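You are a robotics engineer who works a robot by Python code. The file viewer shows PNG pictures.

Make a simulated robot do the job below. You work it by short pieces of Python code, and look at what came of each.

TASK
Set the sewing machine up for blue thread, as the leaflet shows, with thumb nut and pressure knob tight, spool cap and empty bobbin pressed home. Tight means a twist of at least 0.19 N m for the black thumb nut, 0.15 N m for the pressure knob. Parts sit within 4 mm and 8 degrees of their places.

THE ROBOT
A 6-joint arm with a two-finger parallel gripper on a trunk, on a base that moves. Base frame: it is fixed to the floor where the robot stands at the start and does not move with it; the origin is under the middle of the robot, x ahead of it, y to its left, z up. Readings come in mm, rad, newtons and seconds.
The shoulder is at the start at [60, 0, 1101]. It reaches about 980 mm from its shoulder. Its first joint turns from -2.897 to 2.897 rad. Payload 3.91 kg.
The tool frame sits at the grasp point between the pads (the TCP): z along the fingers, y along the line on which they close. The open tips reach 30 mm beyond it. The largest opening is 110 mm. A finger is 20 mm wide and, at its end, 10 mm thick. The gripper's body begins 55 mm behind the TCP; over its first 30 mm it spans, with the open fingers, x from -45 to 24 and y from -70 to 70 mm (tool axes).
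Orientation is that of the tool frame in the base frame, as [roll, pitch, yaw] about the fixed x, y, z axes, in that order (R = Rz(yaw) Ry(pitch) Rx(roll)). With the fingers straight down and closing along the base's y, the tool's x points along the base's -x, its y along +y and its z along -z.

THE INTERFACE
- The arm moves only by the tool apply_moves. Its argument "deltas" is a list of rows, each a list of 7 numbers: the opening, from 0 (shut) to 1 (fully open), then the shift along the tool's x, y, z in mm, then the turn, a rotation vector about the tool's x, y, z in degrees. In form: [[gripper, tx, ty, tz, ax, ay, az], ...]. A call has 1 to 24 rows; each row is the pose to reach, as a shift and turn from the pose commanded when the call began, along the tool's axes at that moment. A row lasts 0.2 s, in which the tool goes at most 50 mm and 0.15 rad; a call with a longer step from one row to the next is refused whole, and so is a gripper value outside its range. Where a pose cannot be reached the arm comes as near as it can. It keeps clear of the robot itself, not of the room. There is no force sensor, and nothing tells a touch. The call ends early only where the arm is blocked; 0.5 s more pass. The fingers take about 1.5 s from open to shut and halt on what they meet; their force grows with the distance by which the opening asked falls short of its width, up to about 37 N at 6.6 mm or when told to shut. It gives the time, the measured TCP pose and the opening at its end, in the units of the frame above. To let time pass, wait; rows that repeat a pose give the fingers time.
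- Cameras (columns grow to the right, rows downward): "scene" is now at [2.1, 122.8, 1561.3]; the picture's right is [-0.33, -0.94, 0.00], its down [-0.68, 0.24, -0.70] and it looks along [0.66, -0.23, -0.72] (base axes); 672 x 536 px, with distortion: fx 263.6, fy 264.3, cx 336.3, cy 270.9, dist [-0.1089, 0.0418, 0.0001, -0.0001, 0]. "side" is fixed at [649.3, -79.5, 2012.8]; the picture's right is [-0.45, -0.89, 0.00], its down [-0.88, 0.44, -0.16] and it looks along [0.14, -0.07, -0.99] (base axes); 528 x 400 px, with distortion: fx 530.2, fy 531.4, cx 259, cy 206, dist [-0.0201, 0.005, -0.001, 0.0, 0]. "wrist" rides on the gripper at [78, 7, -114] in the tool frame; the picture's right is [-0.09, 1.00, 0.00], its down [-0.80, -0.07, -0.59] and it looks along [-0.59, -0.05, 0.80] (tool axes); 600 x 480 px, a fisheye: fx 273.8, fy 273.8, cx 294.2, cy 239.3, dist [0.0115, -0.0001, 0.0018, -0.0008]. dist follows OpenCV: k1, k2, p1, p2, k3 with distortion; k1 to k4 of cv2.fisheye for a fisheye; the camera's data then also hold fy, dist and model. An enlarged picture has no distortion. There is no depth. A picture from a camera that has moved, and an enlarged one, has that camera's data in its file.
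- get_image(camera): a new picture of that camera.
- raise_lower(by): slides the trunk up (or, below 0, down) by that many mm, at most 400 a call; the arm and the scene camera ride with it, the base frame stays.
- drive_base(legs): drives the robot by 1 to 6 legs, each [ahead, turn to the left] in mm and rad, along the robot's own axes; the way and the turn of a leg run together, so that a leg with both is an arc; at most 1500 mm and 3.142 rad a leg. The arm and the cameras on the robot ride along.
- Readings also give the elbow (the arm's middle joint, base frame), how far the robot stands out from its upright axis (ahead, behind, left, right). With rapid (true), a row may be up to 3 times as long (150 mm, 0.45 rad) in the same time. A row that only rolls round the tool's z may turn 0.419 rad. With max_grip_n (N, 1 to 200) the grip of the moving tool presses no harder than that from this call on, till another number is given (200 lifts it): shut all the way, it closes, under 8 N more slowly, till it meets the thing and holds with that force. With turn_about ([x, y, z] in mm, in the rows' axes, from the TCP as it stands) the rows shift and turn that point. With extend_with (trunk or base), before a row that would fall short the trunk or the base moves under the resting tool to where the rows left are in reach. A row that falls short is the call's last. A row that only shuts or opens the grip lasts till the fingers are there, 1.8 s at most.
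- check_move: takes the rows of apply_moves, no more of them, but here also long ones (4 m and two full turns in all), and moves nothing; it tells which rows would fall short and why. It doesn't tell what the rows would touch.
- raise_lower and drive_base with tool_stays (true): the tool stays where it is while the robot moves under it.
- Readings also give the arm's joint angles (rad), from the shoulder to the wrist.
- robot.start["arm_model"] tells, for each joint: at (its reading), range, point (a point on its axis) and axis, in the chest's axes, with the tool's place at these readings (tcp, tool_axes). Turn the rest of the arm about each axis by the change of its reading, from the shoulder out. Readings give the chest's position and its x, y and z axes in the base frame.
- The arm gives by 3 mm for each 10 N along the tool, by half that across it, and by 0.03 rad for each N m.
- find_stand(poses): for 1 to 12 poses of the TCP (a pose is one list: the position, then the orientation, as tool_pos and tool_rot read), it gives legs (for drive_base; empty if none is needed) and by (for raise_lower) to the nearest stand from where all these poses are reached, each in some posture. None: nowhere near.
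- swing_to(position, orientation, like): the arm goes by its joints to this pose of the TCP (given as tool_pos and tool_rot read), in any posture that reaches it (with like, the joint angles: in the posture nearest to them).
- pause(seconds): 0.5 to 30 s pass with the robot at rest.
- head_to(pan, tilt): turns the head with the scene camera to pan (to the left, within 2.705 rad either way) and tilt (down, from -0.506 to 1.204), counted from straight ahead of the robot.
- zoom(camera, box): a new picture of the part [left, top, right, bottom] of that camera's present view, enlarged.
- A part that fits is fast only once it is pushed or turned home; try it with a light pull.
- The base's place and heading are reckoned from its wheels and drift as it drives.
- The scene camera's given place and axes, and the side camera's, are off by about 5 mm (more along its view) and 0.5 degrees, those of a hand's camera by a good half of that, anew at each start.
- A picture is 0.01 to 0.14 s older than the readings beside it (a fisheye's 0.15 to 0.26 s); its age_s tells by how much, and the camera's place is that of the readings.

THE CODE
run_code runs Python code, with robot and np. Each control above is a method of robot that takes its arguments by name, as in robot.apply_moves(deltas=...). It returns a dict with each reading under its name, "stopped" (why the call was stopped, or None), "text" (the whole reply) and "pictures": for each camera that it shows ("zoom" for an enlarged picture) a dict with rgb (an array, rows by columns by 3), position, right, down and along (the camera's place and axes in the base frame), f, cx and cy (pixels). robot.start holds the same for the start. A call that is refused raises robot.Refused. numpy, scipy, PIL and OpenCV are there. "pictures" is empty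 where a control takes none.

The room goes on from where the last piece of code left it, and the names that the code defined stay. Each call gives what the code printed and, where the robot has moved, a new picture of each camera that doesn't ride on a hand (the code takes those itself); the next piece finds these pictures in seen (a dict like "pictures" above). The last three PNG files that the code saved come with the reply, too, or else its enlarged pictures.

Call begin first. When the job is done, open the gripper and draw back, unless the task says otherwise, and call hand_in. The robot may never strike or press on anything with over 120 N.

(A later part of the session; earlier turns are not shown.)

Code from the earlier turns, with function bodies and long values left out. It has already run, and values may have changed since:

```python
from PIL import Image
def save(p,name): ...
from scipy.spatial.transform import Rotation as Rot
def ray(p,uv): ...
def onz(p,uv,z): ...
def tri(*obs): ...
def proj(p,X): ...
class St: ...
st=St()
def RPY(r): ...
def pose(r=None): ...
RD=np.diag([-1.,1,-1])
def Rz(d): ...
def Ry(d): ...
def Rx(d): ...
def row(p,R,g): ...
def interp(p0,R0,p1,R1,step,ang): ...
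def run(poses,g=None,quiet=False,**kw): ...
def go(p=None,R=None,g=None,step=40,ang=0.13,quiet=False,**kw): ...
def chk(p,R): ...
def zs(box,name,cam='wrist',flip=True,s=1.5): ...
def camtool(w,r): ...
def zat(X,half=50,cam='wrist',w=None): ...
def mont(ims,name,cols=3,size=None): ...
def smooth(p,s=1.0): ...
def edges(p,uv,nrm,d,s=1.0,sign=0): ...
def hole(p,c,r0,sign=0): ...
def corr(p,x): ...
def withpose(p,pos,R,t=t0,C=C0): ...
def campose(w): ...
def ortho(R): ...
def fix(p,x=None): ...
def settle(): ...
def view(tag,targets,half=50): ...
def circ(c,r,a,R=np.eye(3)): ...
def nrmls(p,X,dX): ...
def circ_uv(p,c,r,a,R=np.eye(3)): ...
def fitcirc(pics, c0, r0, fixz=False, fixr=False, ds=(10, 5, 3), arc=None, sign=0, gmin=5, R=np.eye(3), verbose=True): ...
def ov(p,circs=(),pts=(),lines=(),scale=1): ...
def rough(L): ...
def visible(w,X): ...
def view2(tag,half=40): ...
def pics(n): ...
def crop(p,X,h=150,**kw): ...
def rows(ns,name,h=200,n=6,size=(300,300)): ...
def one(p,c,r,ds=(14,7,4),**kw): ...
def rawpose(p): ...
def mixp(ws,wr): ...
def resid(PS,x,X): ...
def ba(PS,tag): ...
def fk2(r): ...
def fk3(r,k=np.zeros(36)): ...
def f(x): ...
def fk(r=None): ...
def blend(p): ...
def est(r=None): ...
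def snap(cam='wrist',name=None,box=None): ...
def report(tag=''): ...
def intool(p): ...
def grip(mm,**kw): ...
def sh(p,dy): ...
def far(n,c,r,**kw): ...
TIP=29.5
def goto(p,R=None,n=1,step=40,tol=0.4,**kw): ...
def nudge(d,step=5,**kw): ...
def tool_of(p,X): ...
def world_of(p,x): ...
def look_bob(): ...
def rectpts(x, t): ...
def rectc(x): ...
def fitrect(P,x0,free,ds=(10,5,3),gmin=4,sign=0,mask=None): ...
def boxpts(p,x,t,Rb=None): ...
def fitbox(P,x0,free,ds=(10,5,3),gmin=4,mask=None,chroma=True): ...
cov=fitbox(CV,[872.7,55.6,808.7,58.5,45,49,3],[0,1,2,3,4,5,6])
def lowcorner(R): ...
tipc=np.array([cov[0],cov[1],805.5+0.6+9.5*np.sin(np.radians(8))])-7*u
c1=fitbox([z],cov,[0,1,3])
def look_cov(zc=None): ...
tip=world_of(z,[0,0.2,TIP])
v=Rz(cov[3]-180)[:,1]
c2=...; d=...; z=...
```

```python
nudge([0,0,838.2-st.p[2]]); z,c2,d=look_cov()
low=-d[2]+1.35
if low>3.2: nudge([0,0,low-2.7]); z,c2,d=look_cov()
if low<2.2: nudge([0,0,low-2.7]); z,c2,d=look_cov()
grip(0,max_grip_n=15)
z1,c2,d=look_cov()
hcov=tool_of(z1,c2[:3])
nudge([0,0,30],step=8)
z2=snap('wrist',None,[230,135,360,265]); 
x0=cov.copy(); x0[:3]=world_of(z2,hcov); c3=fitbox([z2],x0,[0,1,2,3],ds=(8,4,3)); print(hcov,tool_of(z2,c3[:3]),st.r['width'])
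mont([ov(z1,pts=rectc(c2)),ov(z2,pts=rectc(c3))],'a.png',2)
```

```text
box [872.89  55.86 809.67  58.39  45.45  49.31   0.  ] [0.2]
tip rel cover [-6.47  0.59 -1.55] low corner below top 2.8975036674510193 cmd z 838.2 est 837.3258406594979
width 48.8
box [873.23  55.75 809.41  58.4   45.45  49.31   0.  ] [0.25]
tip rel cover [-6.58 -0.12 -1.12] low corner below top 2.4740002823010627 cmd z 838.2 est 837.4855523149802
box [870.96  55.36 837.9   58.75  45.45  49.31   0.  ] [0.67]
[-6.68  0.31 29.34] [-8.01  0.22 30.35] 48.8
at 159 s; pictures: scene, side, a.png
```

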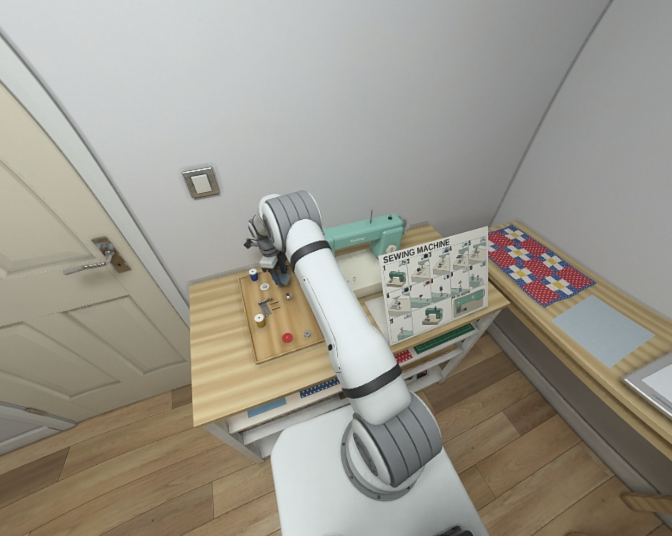

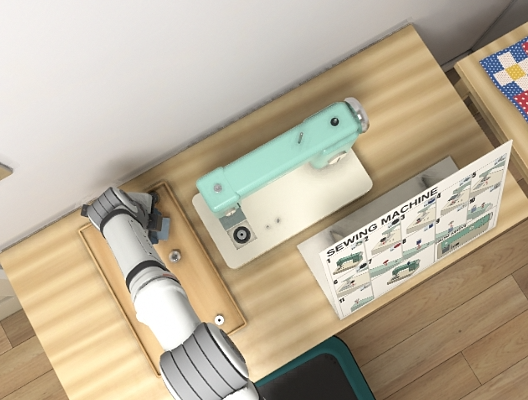

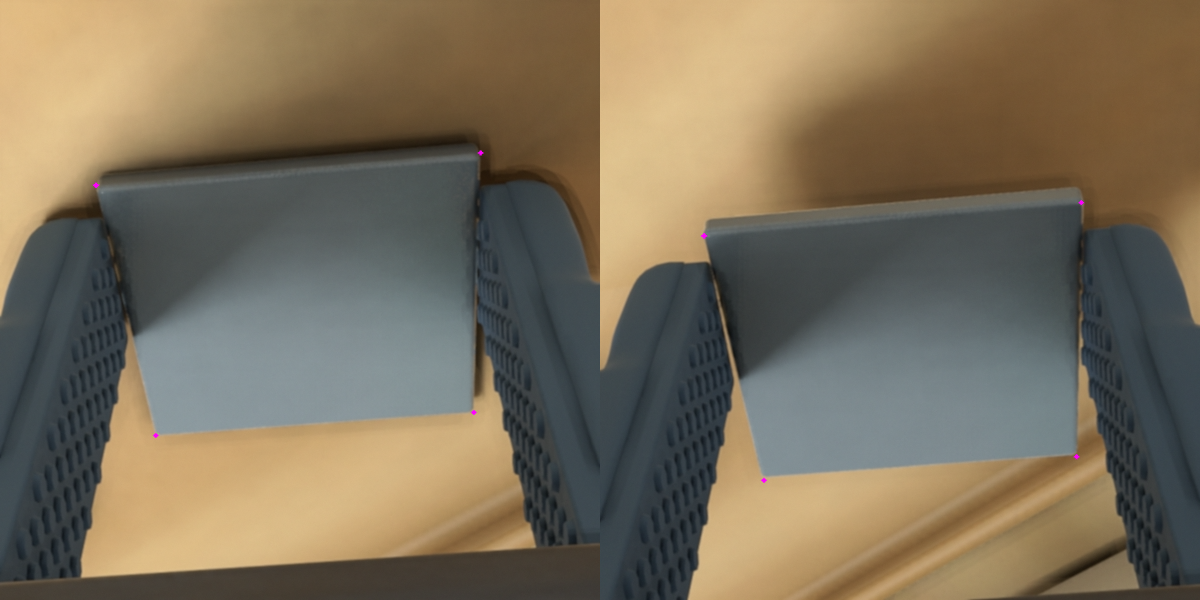

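```python
Rc=Rz(4.0)@Ry(-8)@RD
recx=np.array([774.2,-101.95,858.05,4.0,46.9,51.1,0])
go([850,60,960],quiet=True,step=30)
go([745,0,960],Rz(-30)@Ry(-8)@RD,quiet=True,step=30)
go([735,-100,945],Rc,quiet=True,step=30)
goto(recx[:3]+[0,0,3+25]-Rc@hcov,Rc,step=12,n=0)
BOX=[225,105,365,245]
z=snap('wrist',None,BOX)
x0=np.r_[world_of(z,hcov),4.0,45.3,49.2,3.0]
def boxlines(x):
    c=rectc(x); return [c,c-[0,0,x[6]]]
Image.fromarray(ov(z,pts=np.vstack(boxlines(x0)+[rectc(recx)]),scale=1.7)).save('a.png')
zz=zat(st.p+[0,0,0],40,'scene'); save(zz,'b.png')
```

```text
goto err [0.29 0.4  0.53] rerr [ 0.04 -0.05 -0.16] j6 -0.25
at 167 s; pictures: scene, side, a.png, b.png
```

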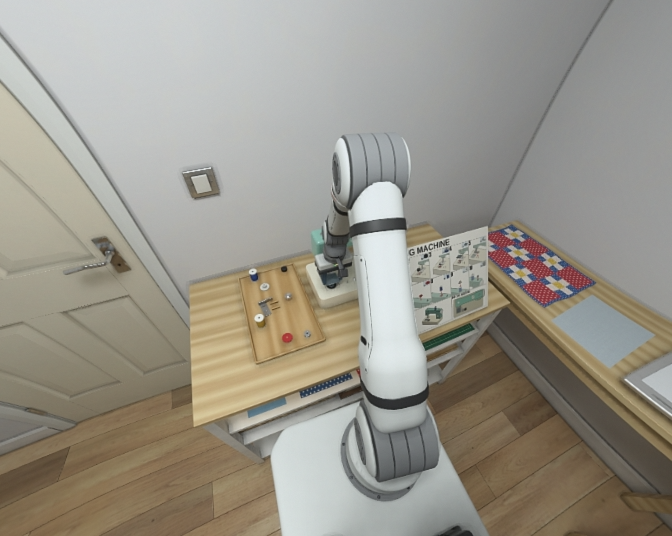

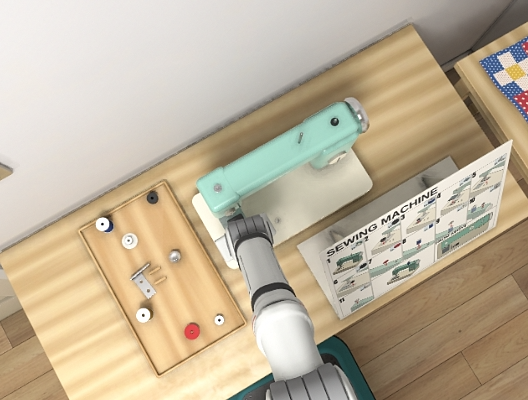

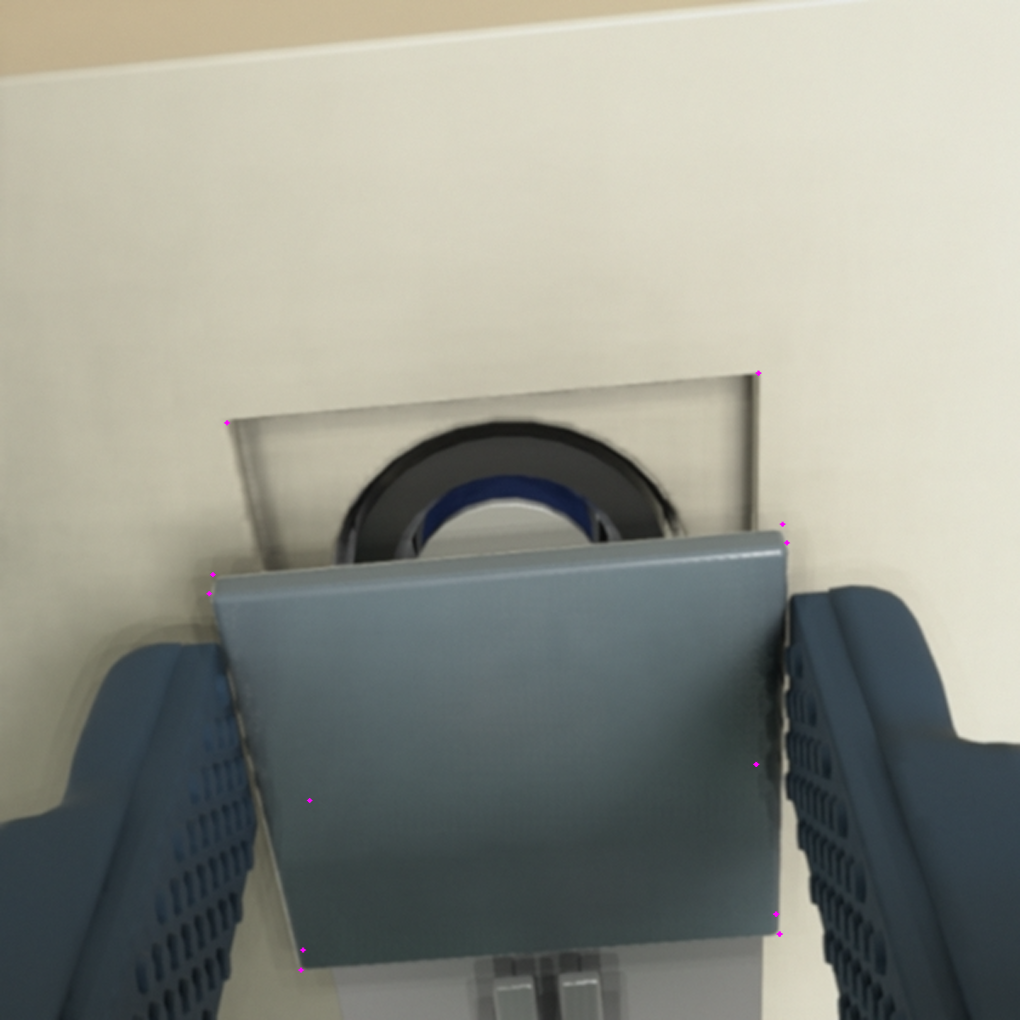

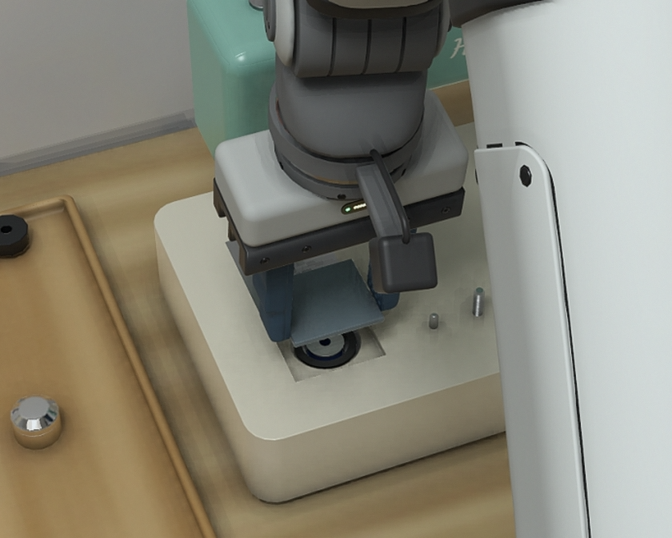

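```python
def edgefit(p,A,B,d=6,sign=0,n=30):
    X=A+np.linspace(0,1,n)[:,None]*(B-A); D=np.tile((B-A)/np.linalg.norm(B-A),(n,1))
    uv,nn=nrmls(p,X,D); E,g,o=edges(p,uv,nn,d,sign=sign)
    return np.array([onz(p,e,A[2]) for e in E]),E
def nearedges(z,zc):
    Rm=Rz(4.0); out=[]
    for c,a,zz,sg in [(recx[:3],46.9,recx[2],0),(world_of(z,hcov),45.0,zc-3.0,0)]:
        c=np.r_[c[:2],zz]; A=c+Rm@[-a/2,-21,0]; B=c+Rm@[-a/2,21,0]
        X,E=edgefit(z,A,B,5); L=(X-recx[:3])@Rm; k=np.polyfit(L[:,1],L[:,0],1); out.append((k[1],np.degrees(-k[0]),np.std(L[:,0]-np.polyval(k,L[:,1]))))
    print('recess edge/cover edge (x,deg,std)',np.array(out)); return out
nearedges(z,world_of(z,hcov)[2])
cc=world_of(z,hcov); nudge([recx[0]-cc[0],recx[1]-cc[1],recx[2]+3+4-cc[2]],step=5)
z=snap('wrist',None,[235,140,355,260]); cc=world_of(z,hcov); print(cc); nearedges(z,cc[2])
x0=np.r_[cc,4.0,45.3,49.2,3.0]
Image.fromarray(ov(z,pts=np.vstack(boxlines(x0)+[rectc(recx)]),scale=1.7)).save('a.png')
zz=zat(st.p+[0,0,-10],40,'scene'); save(zz,'b.png')
```

```text
recess edge/cover edge (x,deg,std) [[-23.67  -0.37   0.02]
 [-22.15  -0.3    0.24]]
[ 774.78 -102.46  864.91]
recess edge/cover edge (x,deg,std) [[-23.91  -0.38   0.01]
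 [-21.93  -0.2    0.12]]
at 169 s; pictures: scene, side, a.png, b.png
```

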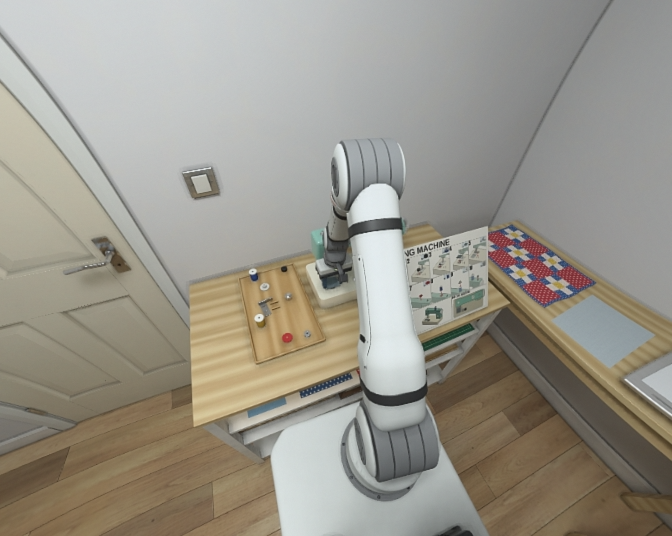

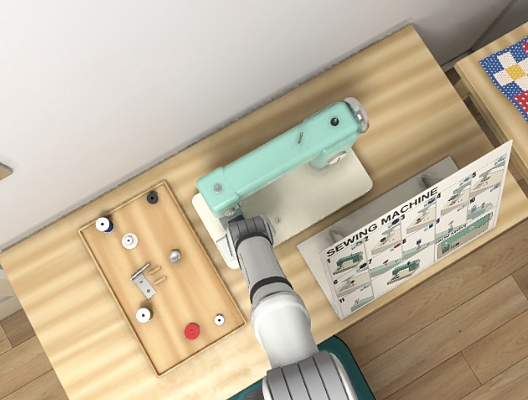

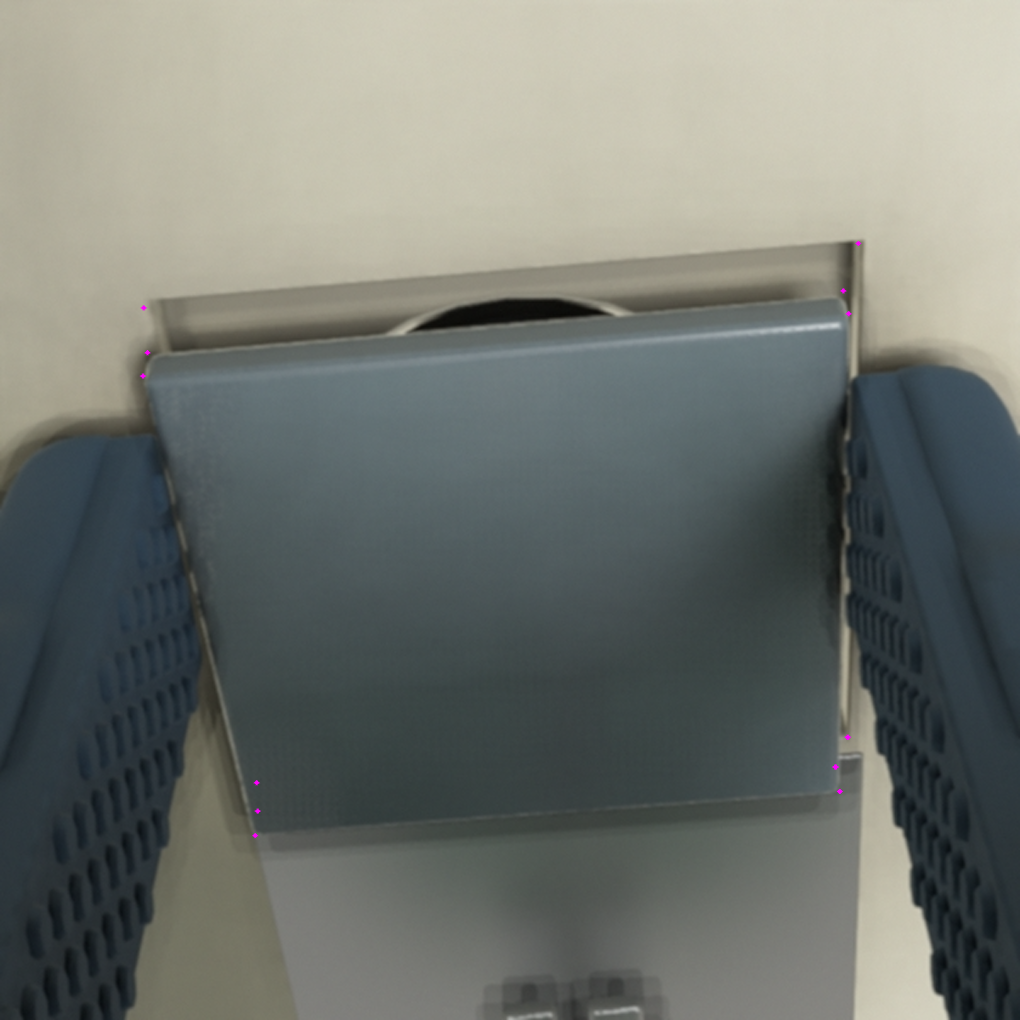

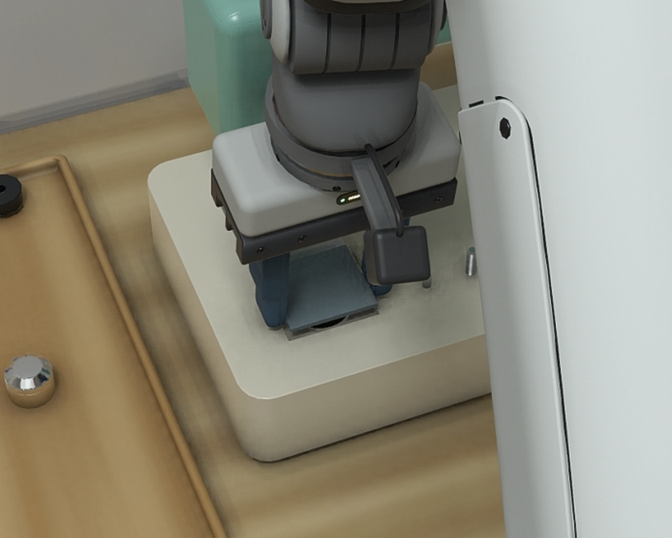

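```python
nudge([-0.9,0.7,-2.8],step=2)
z=snap('wrist',None,[235,140,355,260]); cc=world_of(z,hcov); print(cc); nearedges(z,cc[2])
x0=np.r_[cc,4.0,45.3,49.2,3.0]
Image.fromarray(ov(z,scale=2)).save('a.png')
```

```text
[ 774.72 -101.34  863.18]
recess edge/cover edge (x,deg,std) [[-23.27  -0.39   0.01]
 [-21.93  -0.26   0.15]]
at 170 s; pictures: scene, side, a.png
```

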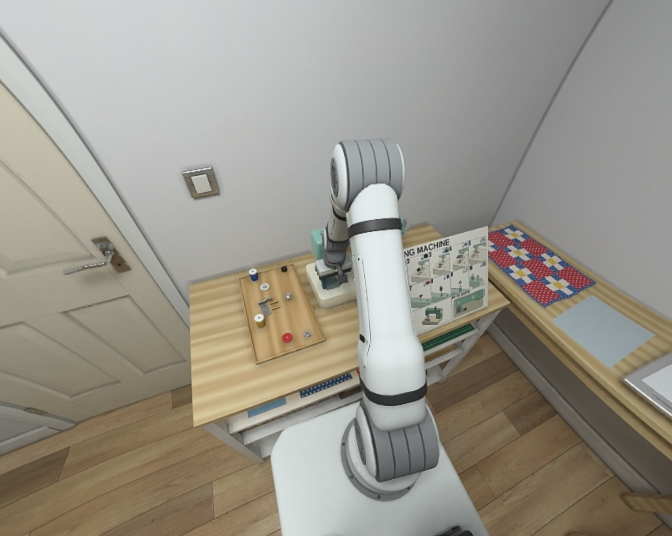

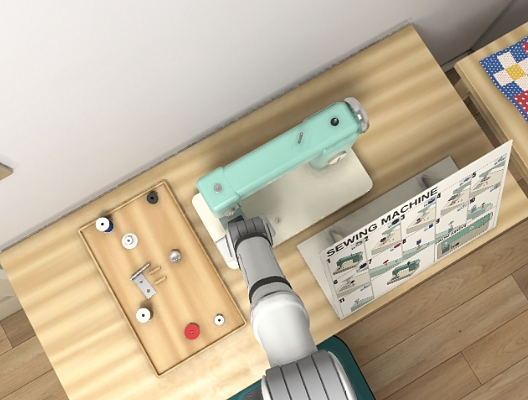

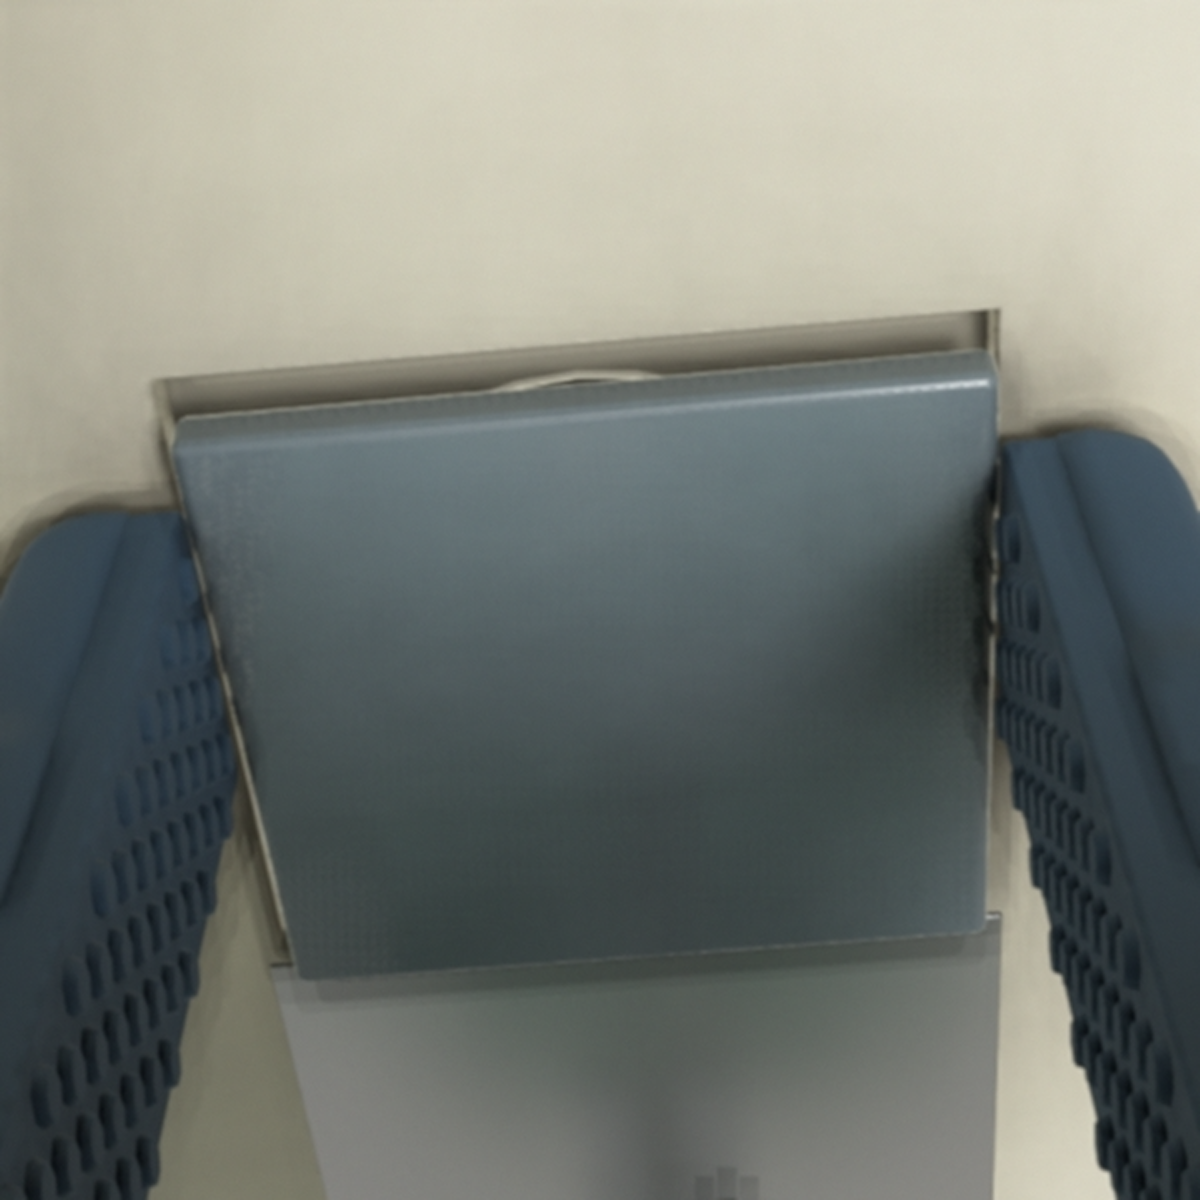

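```python
nudge([-0.2,-0.2,-2.6],step=1.5)
z=snap('wrist',None,[235,140,355,260]); cc=world_of(z,hcov); print(cc); nearedges(z,cc[2]); report()
Image.fromarray(ov(z,scale=2)).save('a.png')
```

```text
[ 773.97 -101.93  861.42]
recess edge/cover edge (x,deg,std) [[-23.94  -0.33   0.01]
 [-23.24   0.32   0.14]]
 t 170.9 est [ 763.06 -103.03  889.34] err [ 0.61 -0.59  1.11] rerr [ 0.1  -0.32 -0.19] w 48.9 j6 -0.265
at 171 s; pictures: scene, side, a.png
```

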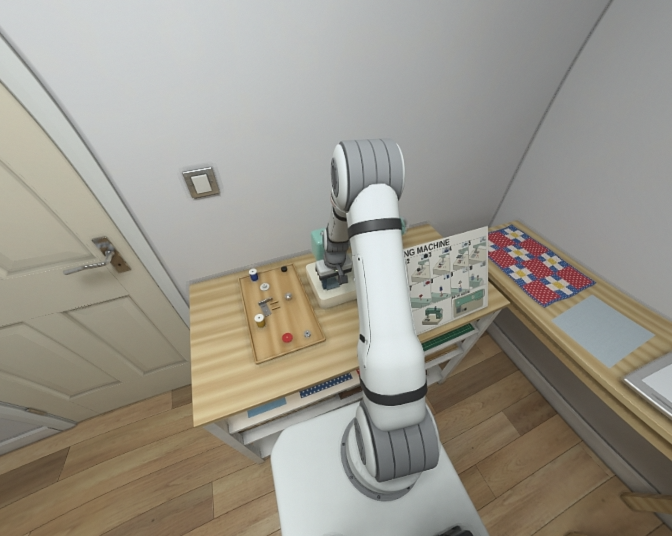

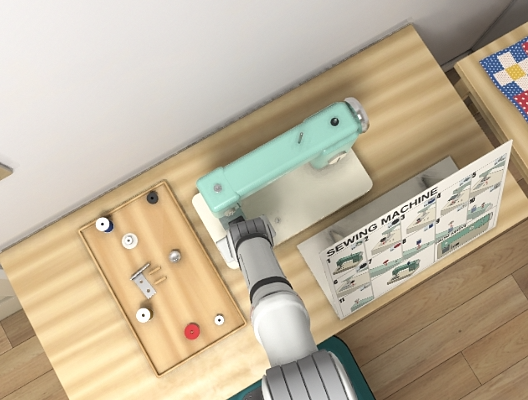

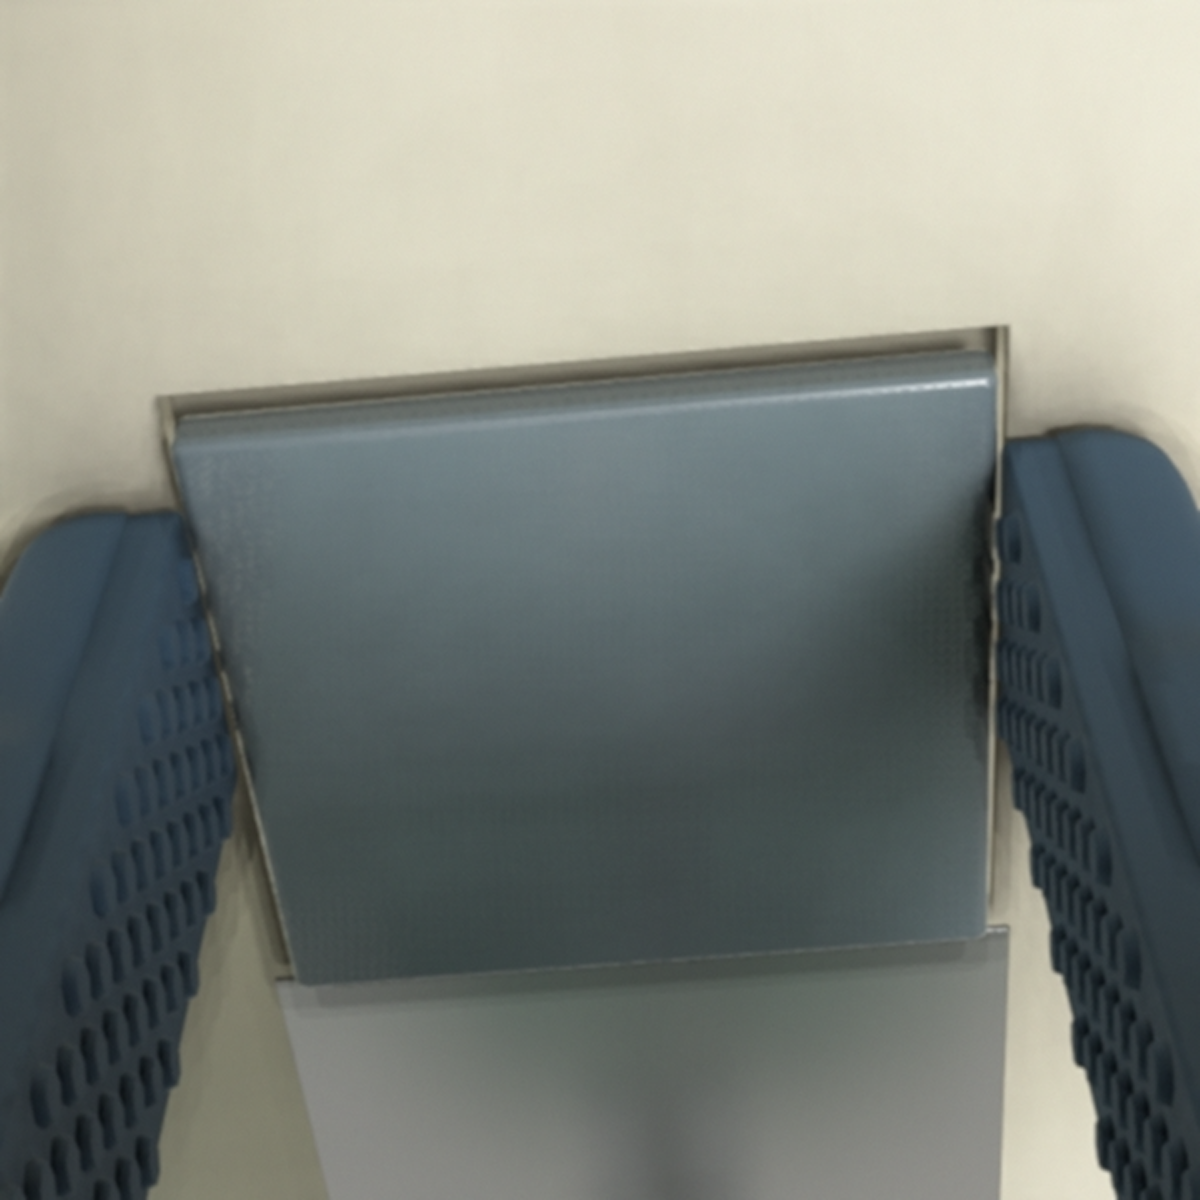

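```python
nudge([-0.9,-0.06,1.0],step=1.5)
z=snap('wrist',None,[235,140,355,260]); a=ov(z,scale=1.5); report()
nudge([0,0,-1.0],step=1.5)
z=snap('wrist',None,[235,140,355,260]); cc=world_of(z,hcov); print(cc); nearedges(z,cc[2]); report()
mont([a,ov(z,scale=1.5)],'a.png',2)
```

```text
t 172.1 est [ 762.06 -102.87  889.77] err [ 0.52 -0.36  0.55] rerr [ 0.04 -0.17 -0.26] w 48.9 j6 -0.26
[ 773.   -101.89  861.88]
recess edge/cover edge (x,deg,std) [[-23.05  -0.32   0.01]
 [-23.56  -0.32   0.01]]
 t 172.9 est [ 762.31 -102.86  889.81] err [ 0.76 -0.35  1.59] rerr [ 0.02 -0.23 -0.26] w 48.9 j6 -0.26
at 173 s; pictures: scene, side, a.png
```

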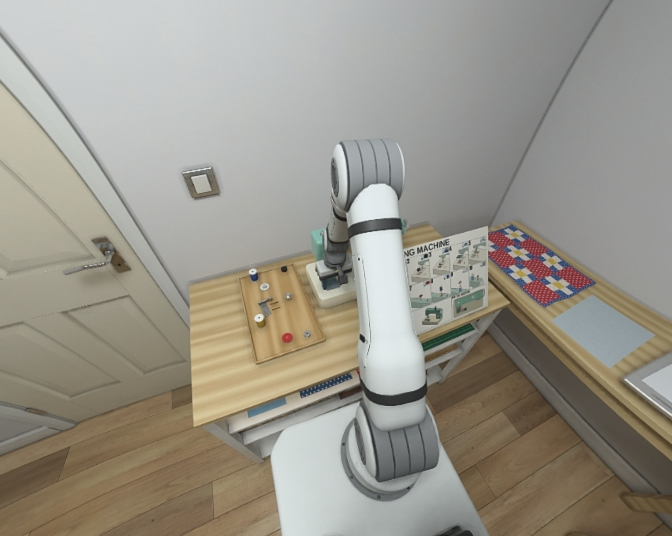

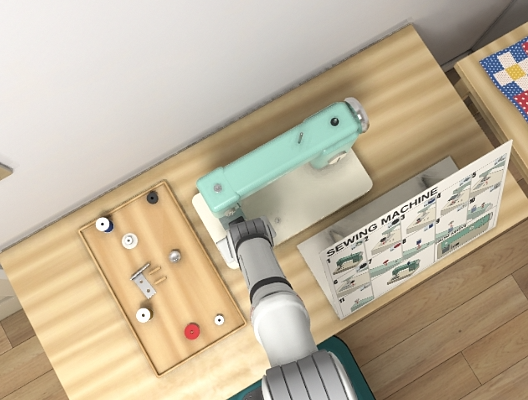

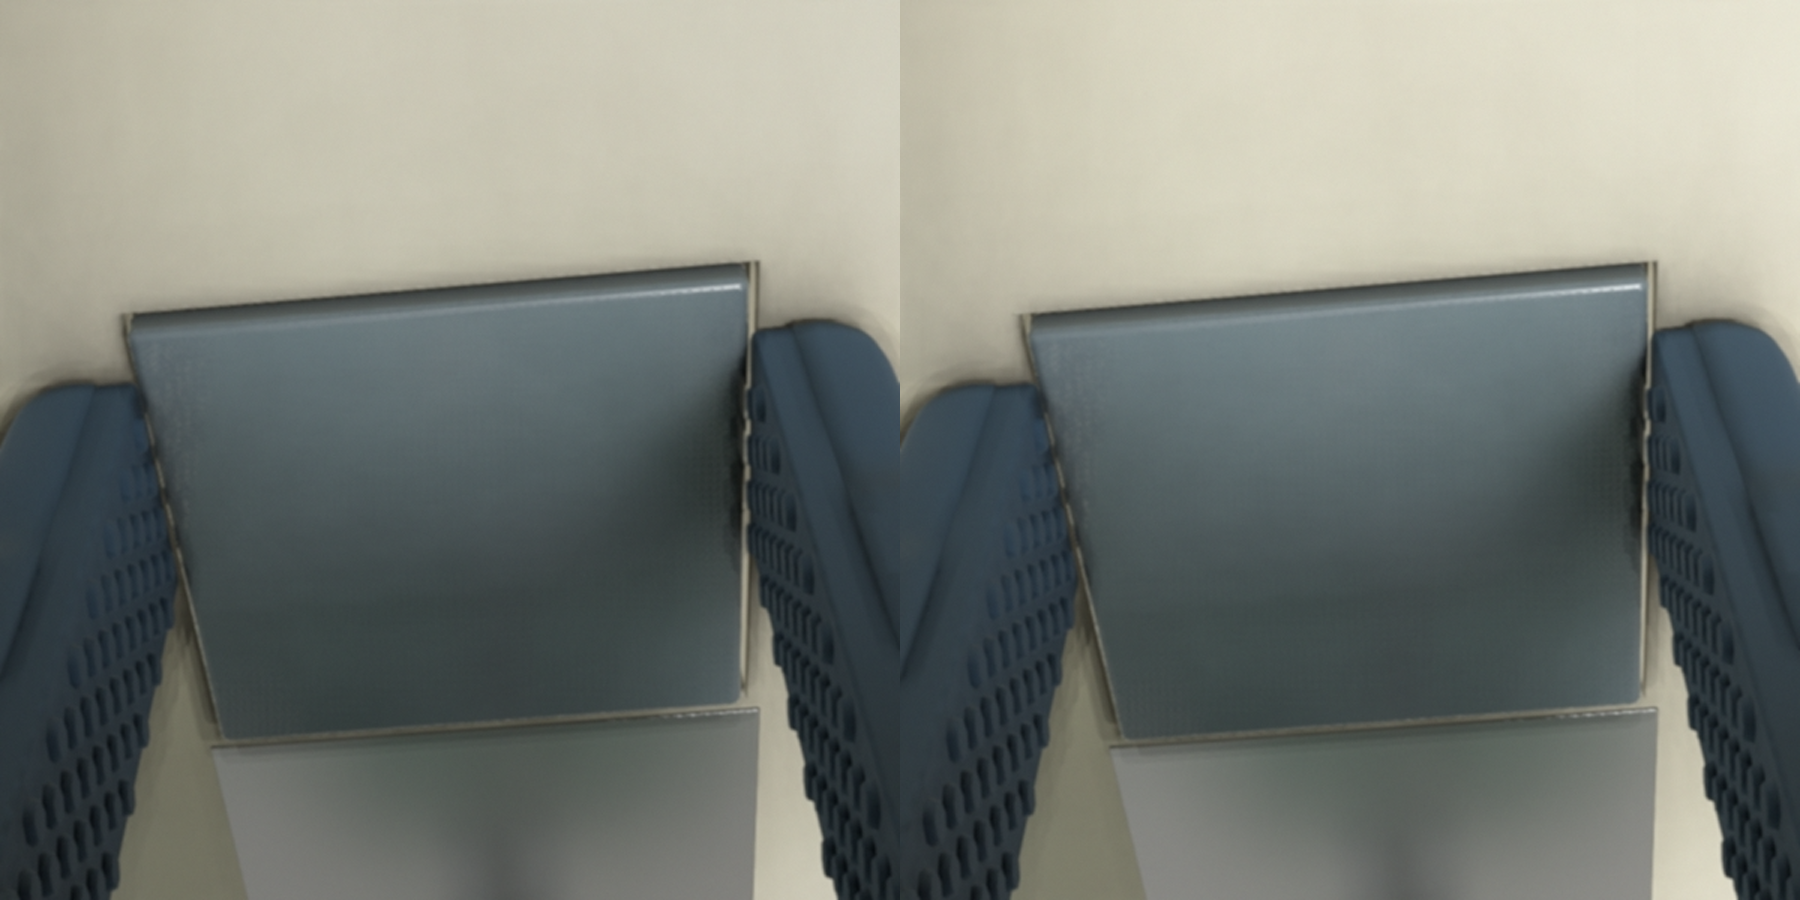

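```python
nudge([0.2,0,0.8])
grip(55)
z0=snap('wrist',None,[235,140,355,260])
nudge([-5,0,30],step=10)
z=zat(recx[:3],55)
mont([ov(z0,scale=1.5),ov(z,scale=1.5)],'a.png',2)
```

```text
width 60.5
at 177 s; pictures: scene, side, a.png
```

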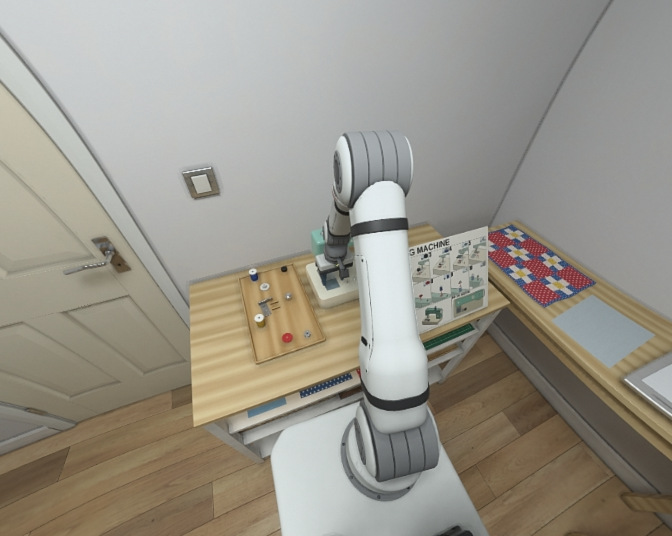

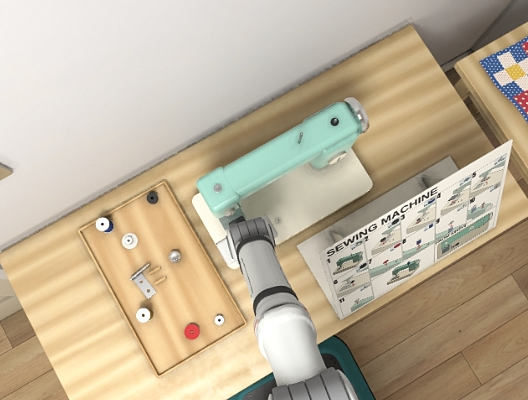

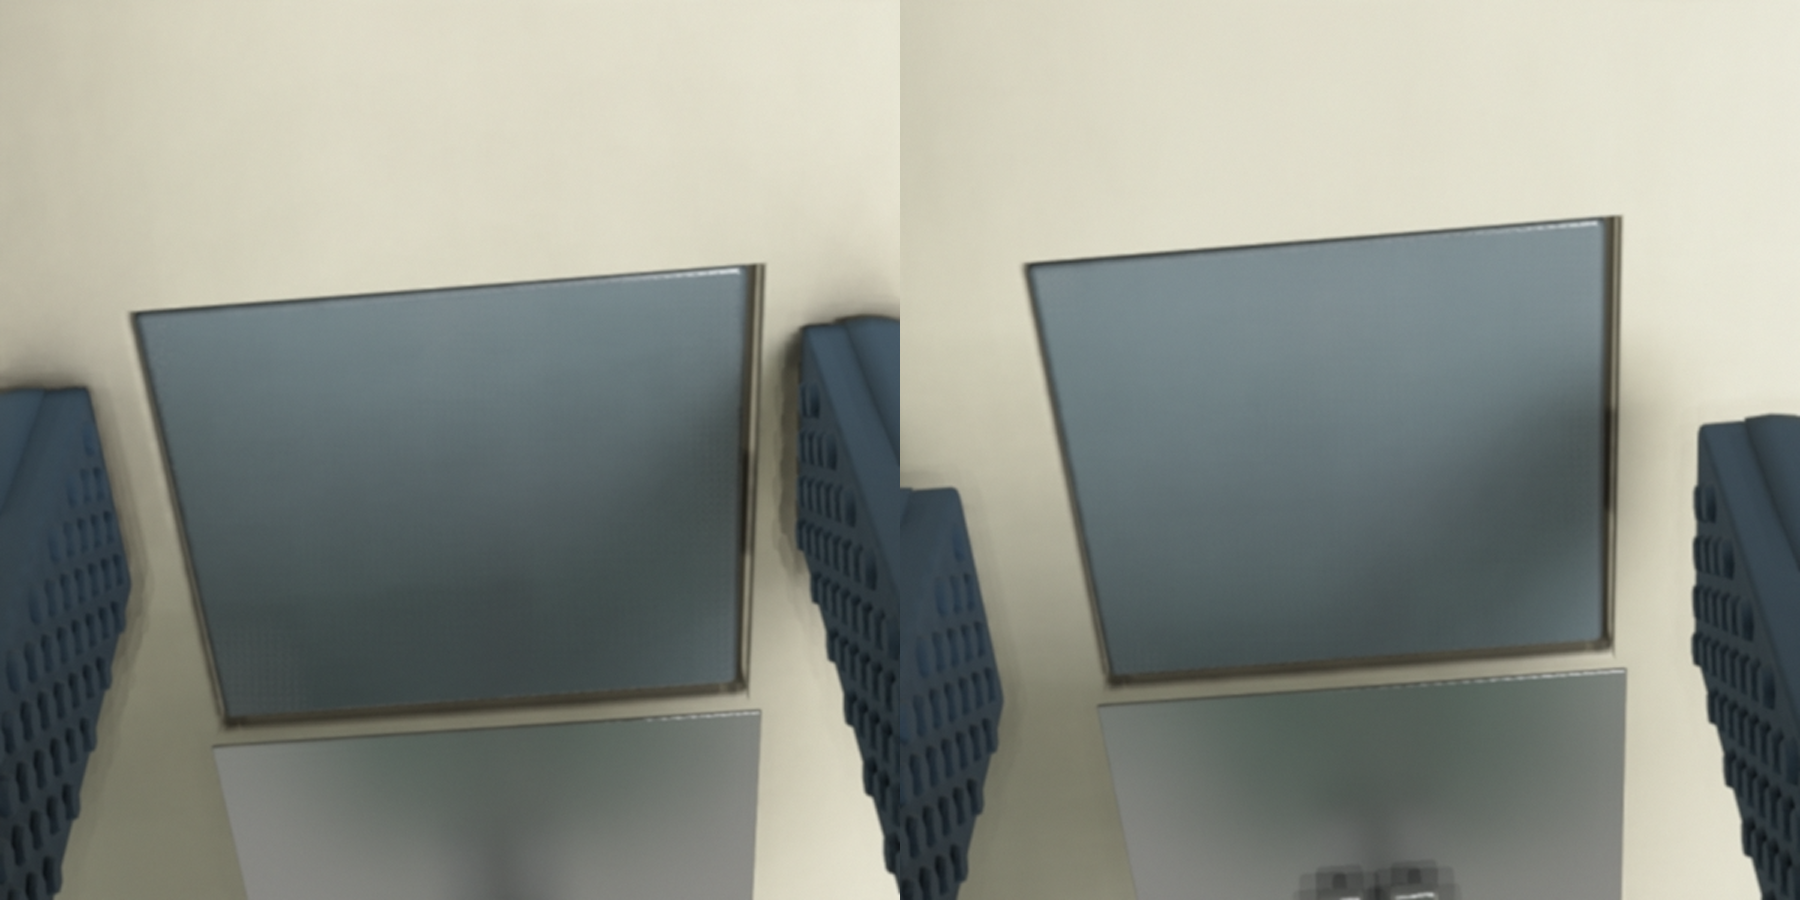

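```python
go([735,-100,960],quiet=True)
go([700,50,1050],Rz(-40)@RD,quiet=True)
go([600,220,1200],Rz(-100)@RD,quiet=True)
go([600,220,1200],Rz(-170)@RD,quiet=True); settle(); report()
robot.head_to(pan=0.1,tilt=0.6)
def gov(z,pts):
    p,R=est(); return ov(z,lines=[p+np.array(L)@R.T for L in pts],scale=1.5)
def boxl(x0,x1,y0,y1,z): return [[x0,y0,z],[x1,y0,z],[x1,y1,z],[x0,y1,z],[x0,y0,z]]
za=zat(st.p+[0,0,70],75,'scene'); ga=est()
Image.fromarray(gov(za,[boxl(-45,24,-70,70,-55),boxl(-45,24,-70,70,-85)])).save('a.png')
go([600,220,1200],Rz(-80)@RD,quiet=True); settle()
zb=zat(st.p+[0,0,70],75,'scene'); gb=est()
Image.fromarray(gov(zb,[boxl(-45,24,-70,70,-55),boxl(-45,24,-70,70,-85)])).save('b.png')
```

```text
t 184.6 est [ 600.76  217.67 1198.63] err [ 0.76 -2.33 -1.37] rerr [ 0.06  0.23 32.99] w 54.9 j6 3.009
at 189 s; pictures: scene, side, a.png, b.png
```

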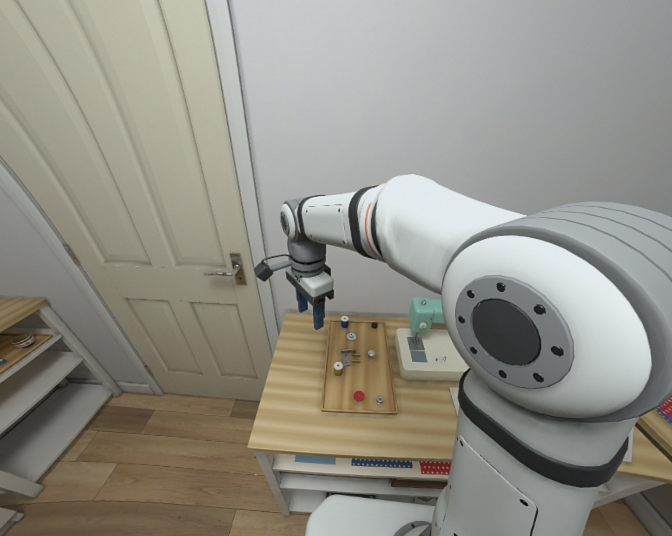

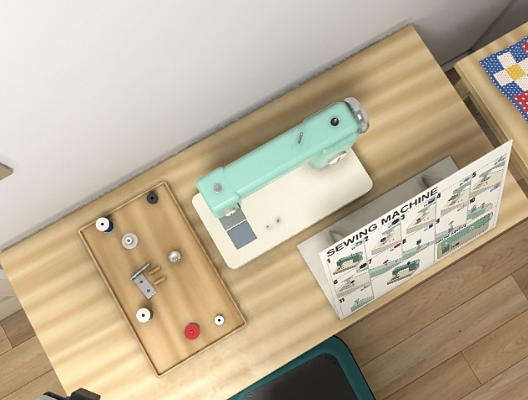

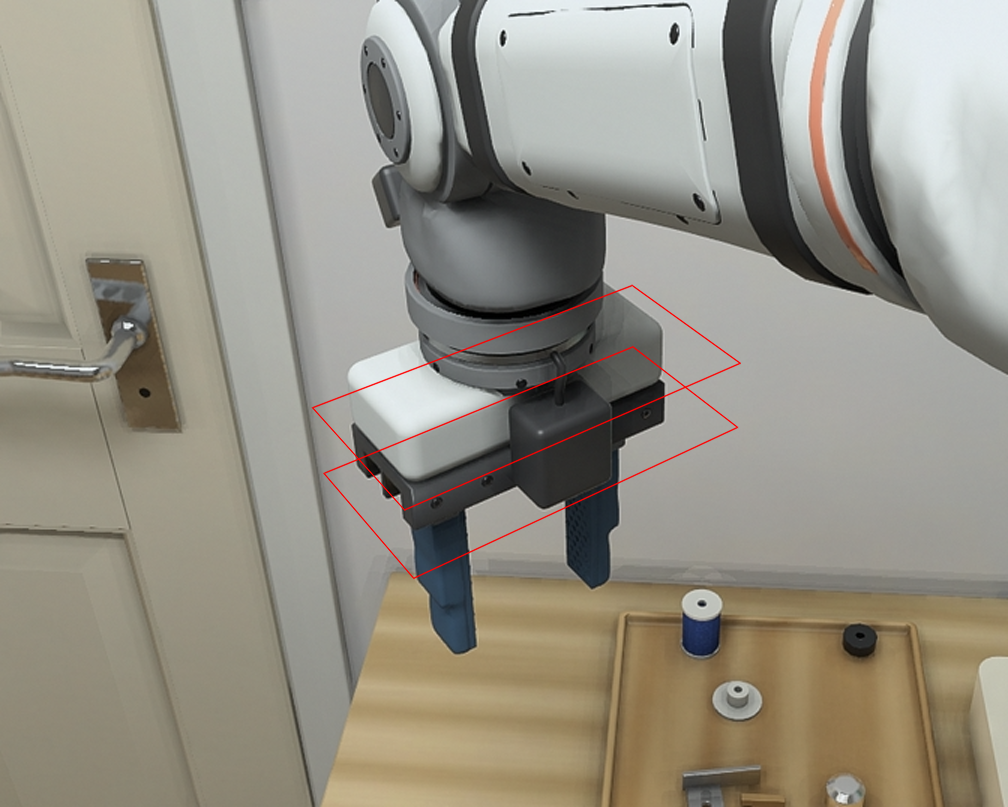

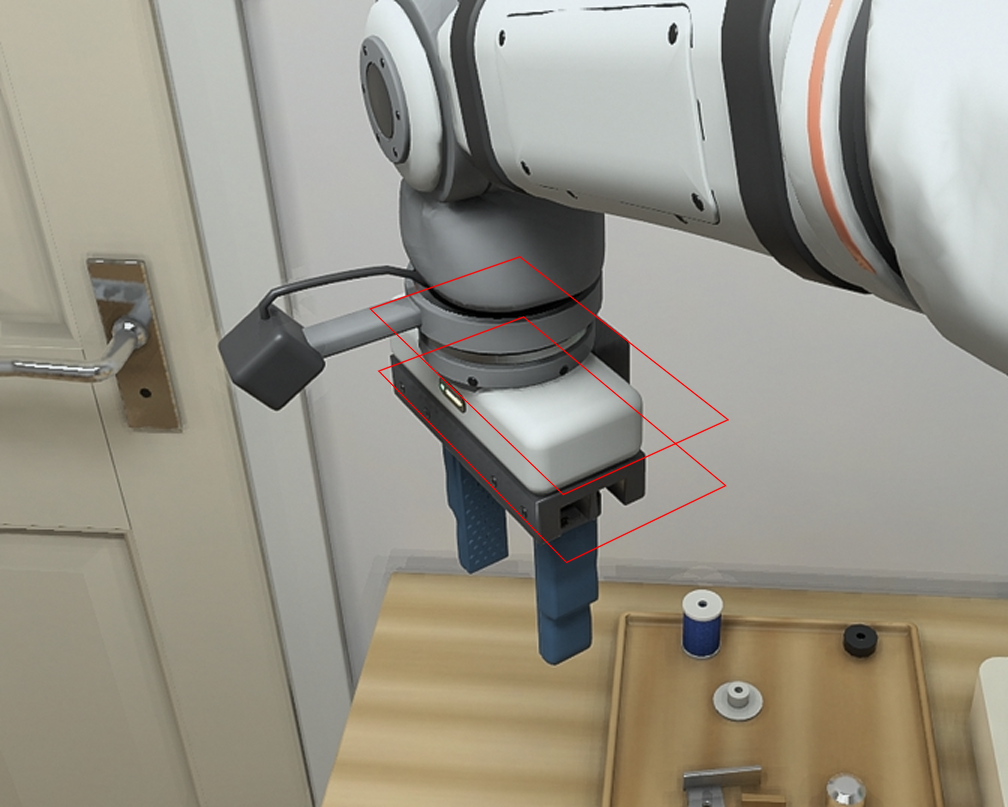

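```python
report(); print(st.r['text'])
```

```text
t 189.5 est [ 601.46  218.44 1198.69] err [ 1.46 -1.56 -1.31] rerr [ 0.1   0.13 32.59] w 54.9 j6 1.445
t: 189.5
tool_pos: [601.0, 219.2, 1198.5]
tool_rot: [-3.14, -0.003, 2.314]
width: 54.9
joint angles: [-0.607, 0.119, 0.0, 1.799, 0.002, 1.225, 1.445]
elbow: [307.1, 7.6, 1495.8]
trunk travel left (down, up): [-526.0, 84.0]
robot x, y, heading: [179.6, -39.3, 0.01]
stands out: [483.0, 260.0, 343.0, 263.0]
chest position: [179.0, -41.0, 1101.0]
chest axes: [[0.9999, 0.0114, -0.0001], [-0.0114, 0.9999, 0.0], [0.0001, 0.0, 1.0]]
head pan, tilt: [0.101, 0.602]
at 189 s; pictures: none, as the robot has not moved
```

```python
st.R=Rz(-47.41)@RD
_run=run
def run(poses,g=None,quiet=False,guard=(8,3),**kw):
    r=_run(poses,g,quiet,**kw)
    p,R=est(); e=np.linalg.norm(p-st.p); a=np.degrees(np.linalg.norm(Rot.from_matrix(R@st.R.T).as_rotvec()))
    if e>guard[0] or a>guard[1] or 'short' in r['text']:
        print('GUARD',e,a,r['text']); raise RuntimeError('guard')
    return r
robot.head_to(pan=-0.333,tilt=0.801)
go([700,0,1100],Rz(0)@RD)
go([735,-110,1000],Rz(0)@Ry(-8)@RD)
PV=[]
mid=np.array([764.8,-172.4,865])
for p,R in [([750,-160,930],Rz(4)@Ry(-8)@RD),([740,-140,915],Rz(-30)@Ry(-20)@RD),([768,-165,935],Rz(4)@RD)]:
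    go(p,R,quiet=True,step=25); settle(); report(); PV.append(zat(mid,40))
mont([p['rgb'] for p in PV],'a.png')
zz=zat(st.p+[0,0,60],60,'side'); save(zz,'b.png')
```

```text
t 192.6 est [ 700.9    -2.17 1096.88] err [ 0.9  -2.17 -3.12] rerr [0.24 0.52 0.24] w 54.9 j6 0.072
 t 193.9 est [ 735.   -112.61  998.27] err [ 0.   -2.61 -1.73] rerr [0.39 0.31 0.41] w 54.9 j6 -0.204
 t 195.6 est [ 749.56 -161.91  926.87] err [-0.44 -1.91 -3.13] rerr [0.28 0.17 0.19] w 54.9 j6 -0.417
 t 197.4 est [ 740.7  -140.24  911.78] err [ 0.7  -0.24 -3.22] rerr [0.21 0.44 0.53] w 54.9 j6 1.028
 t 199.5 est [ 769.84 -164.89  931.79] err [ 1.84  0.11 -3.21] rerr [0.42 0.29 0.12] w 54.9 j6 -0.311
at 199 s; pictures: scene, side, a.png, b.png
```

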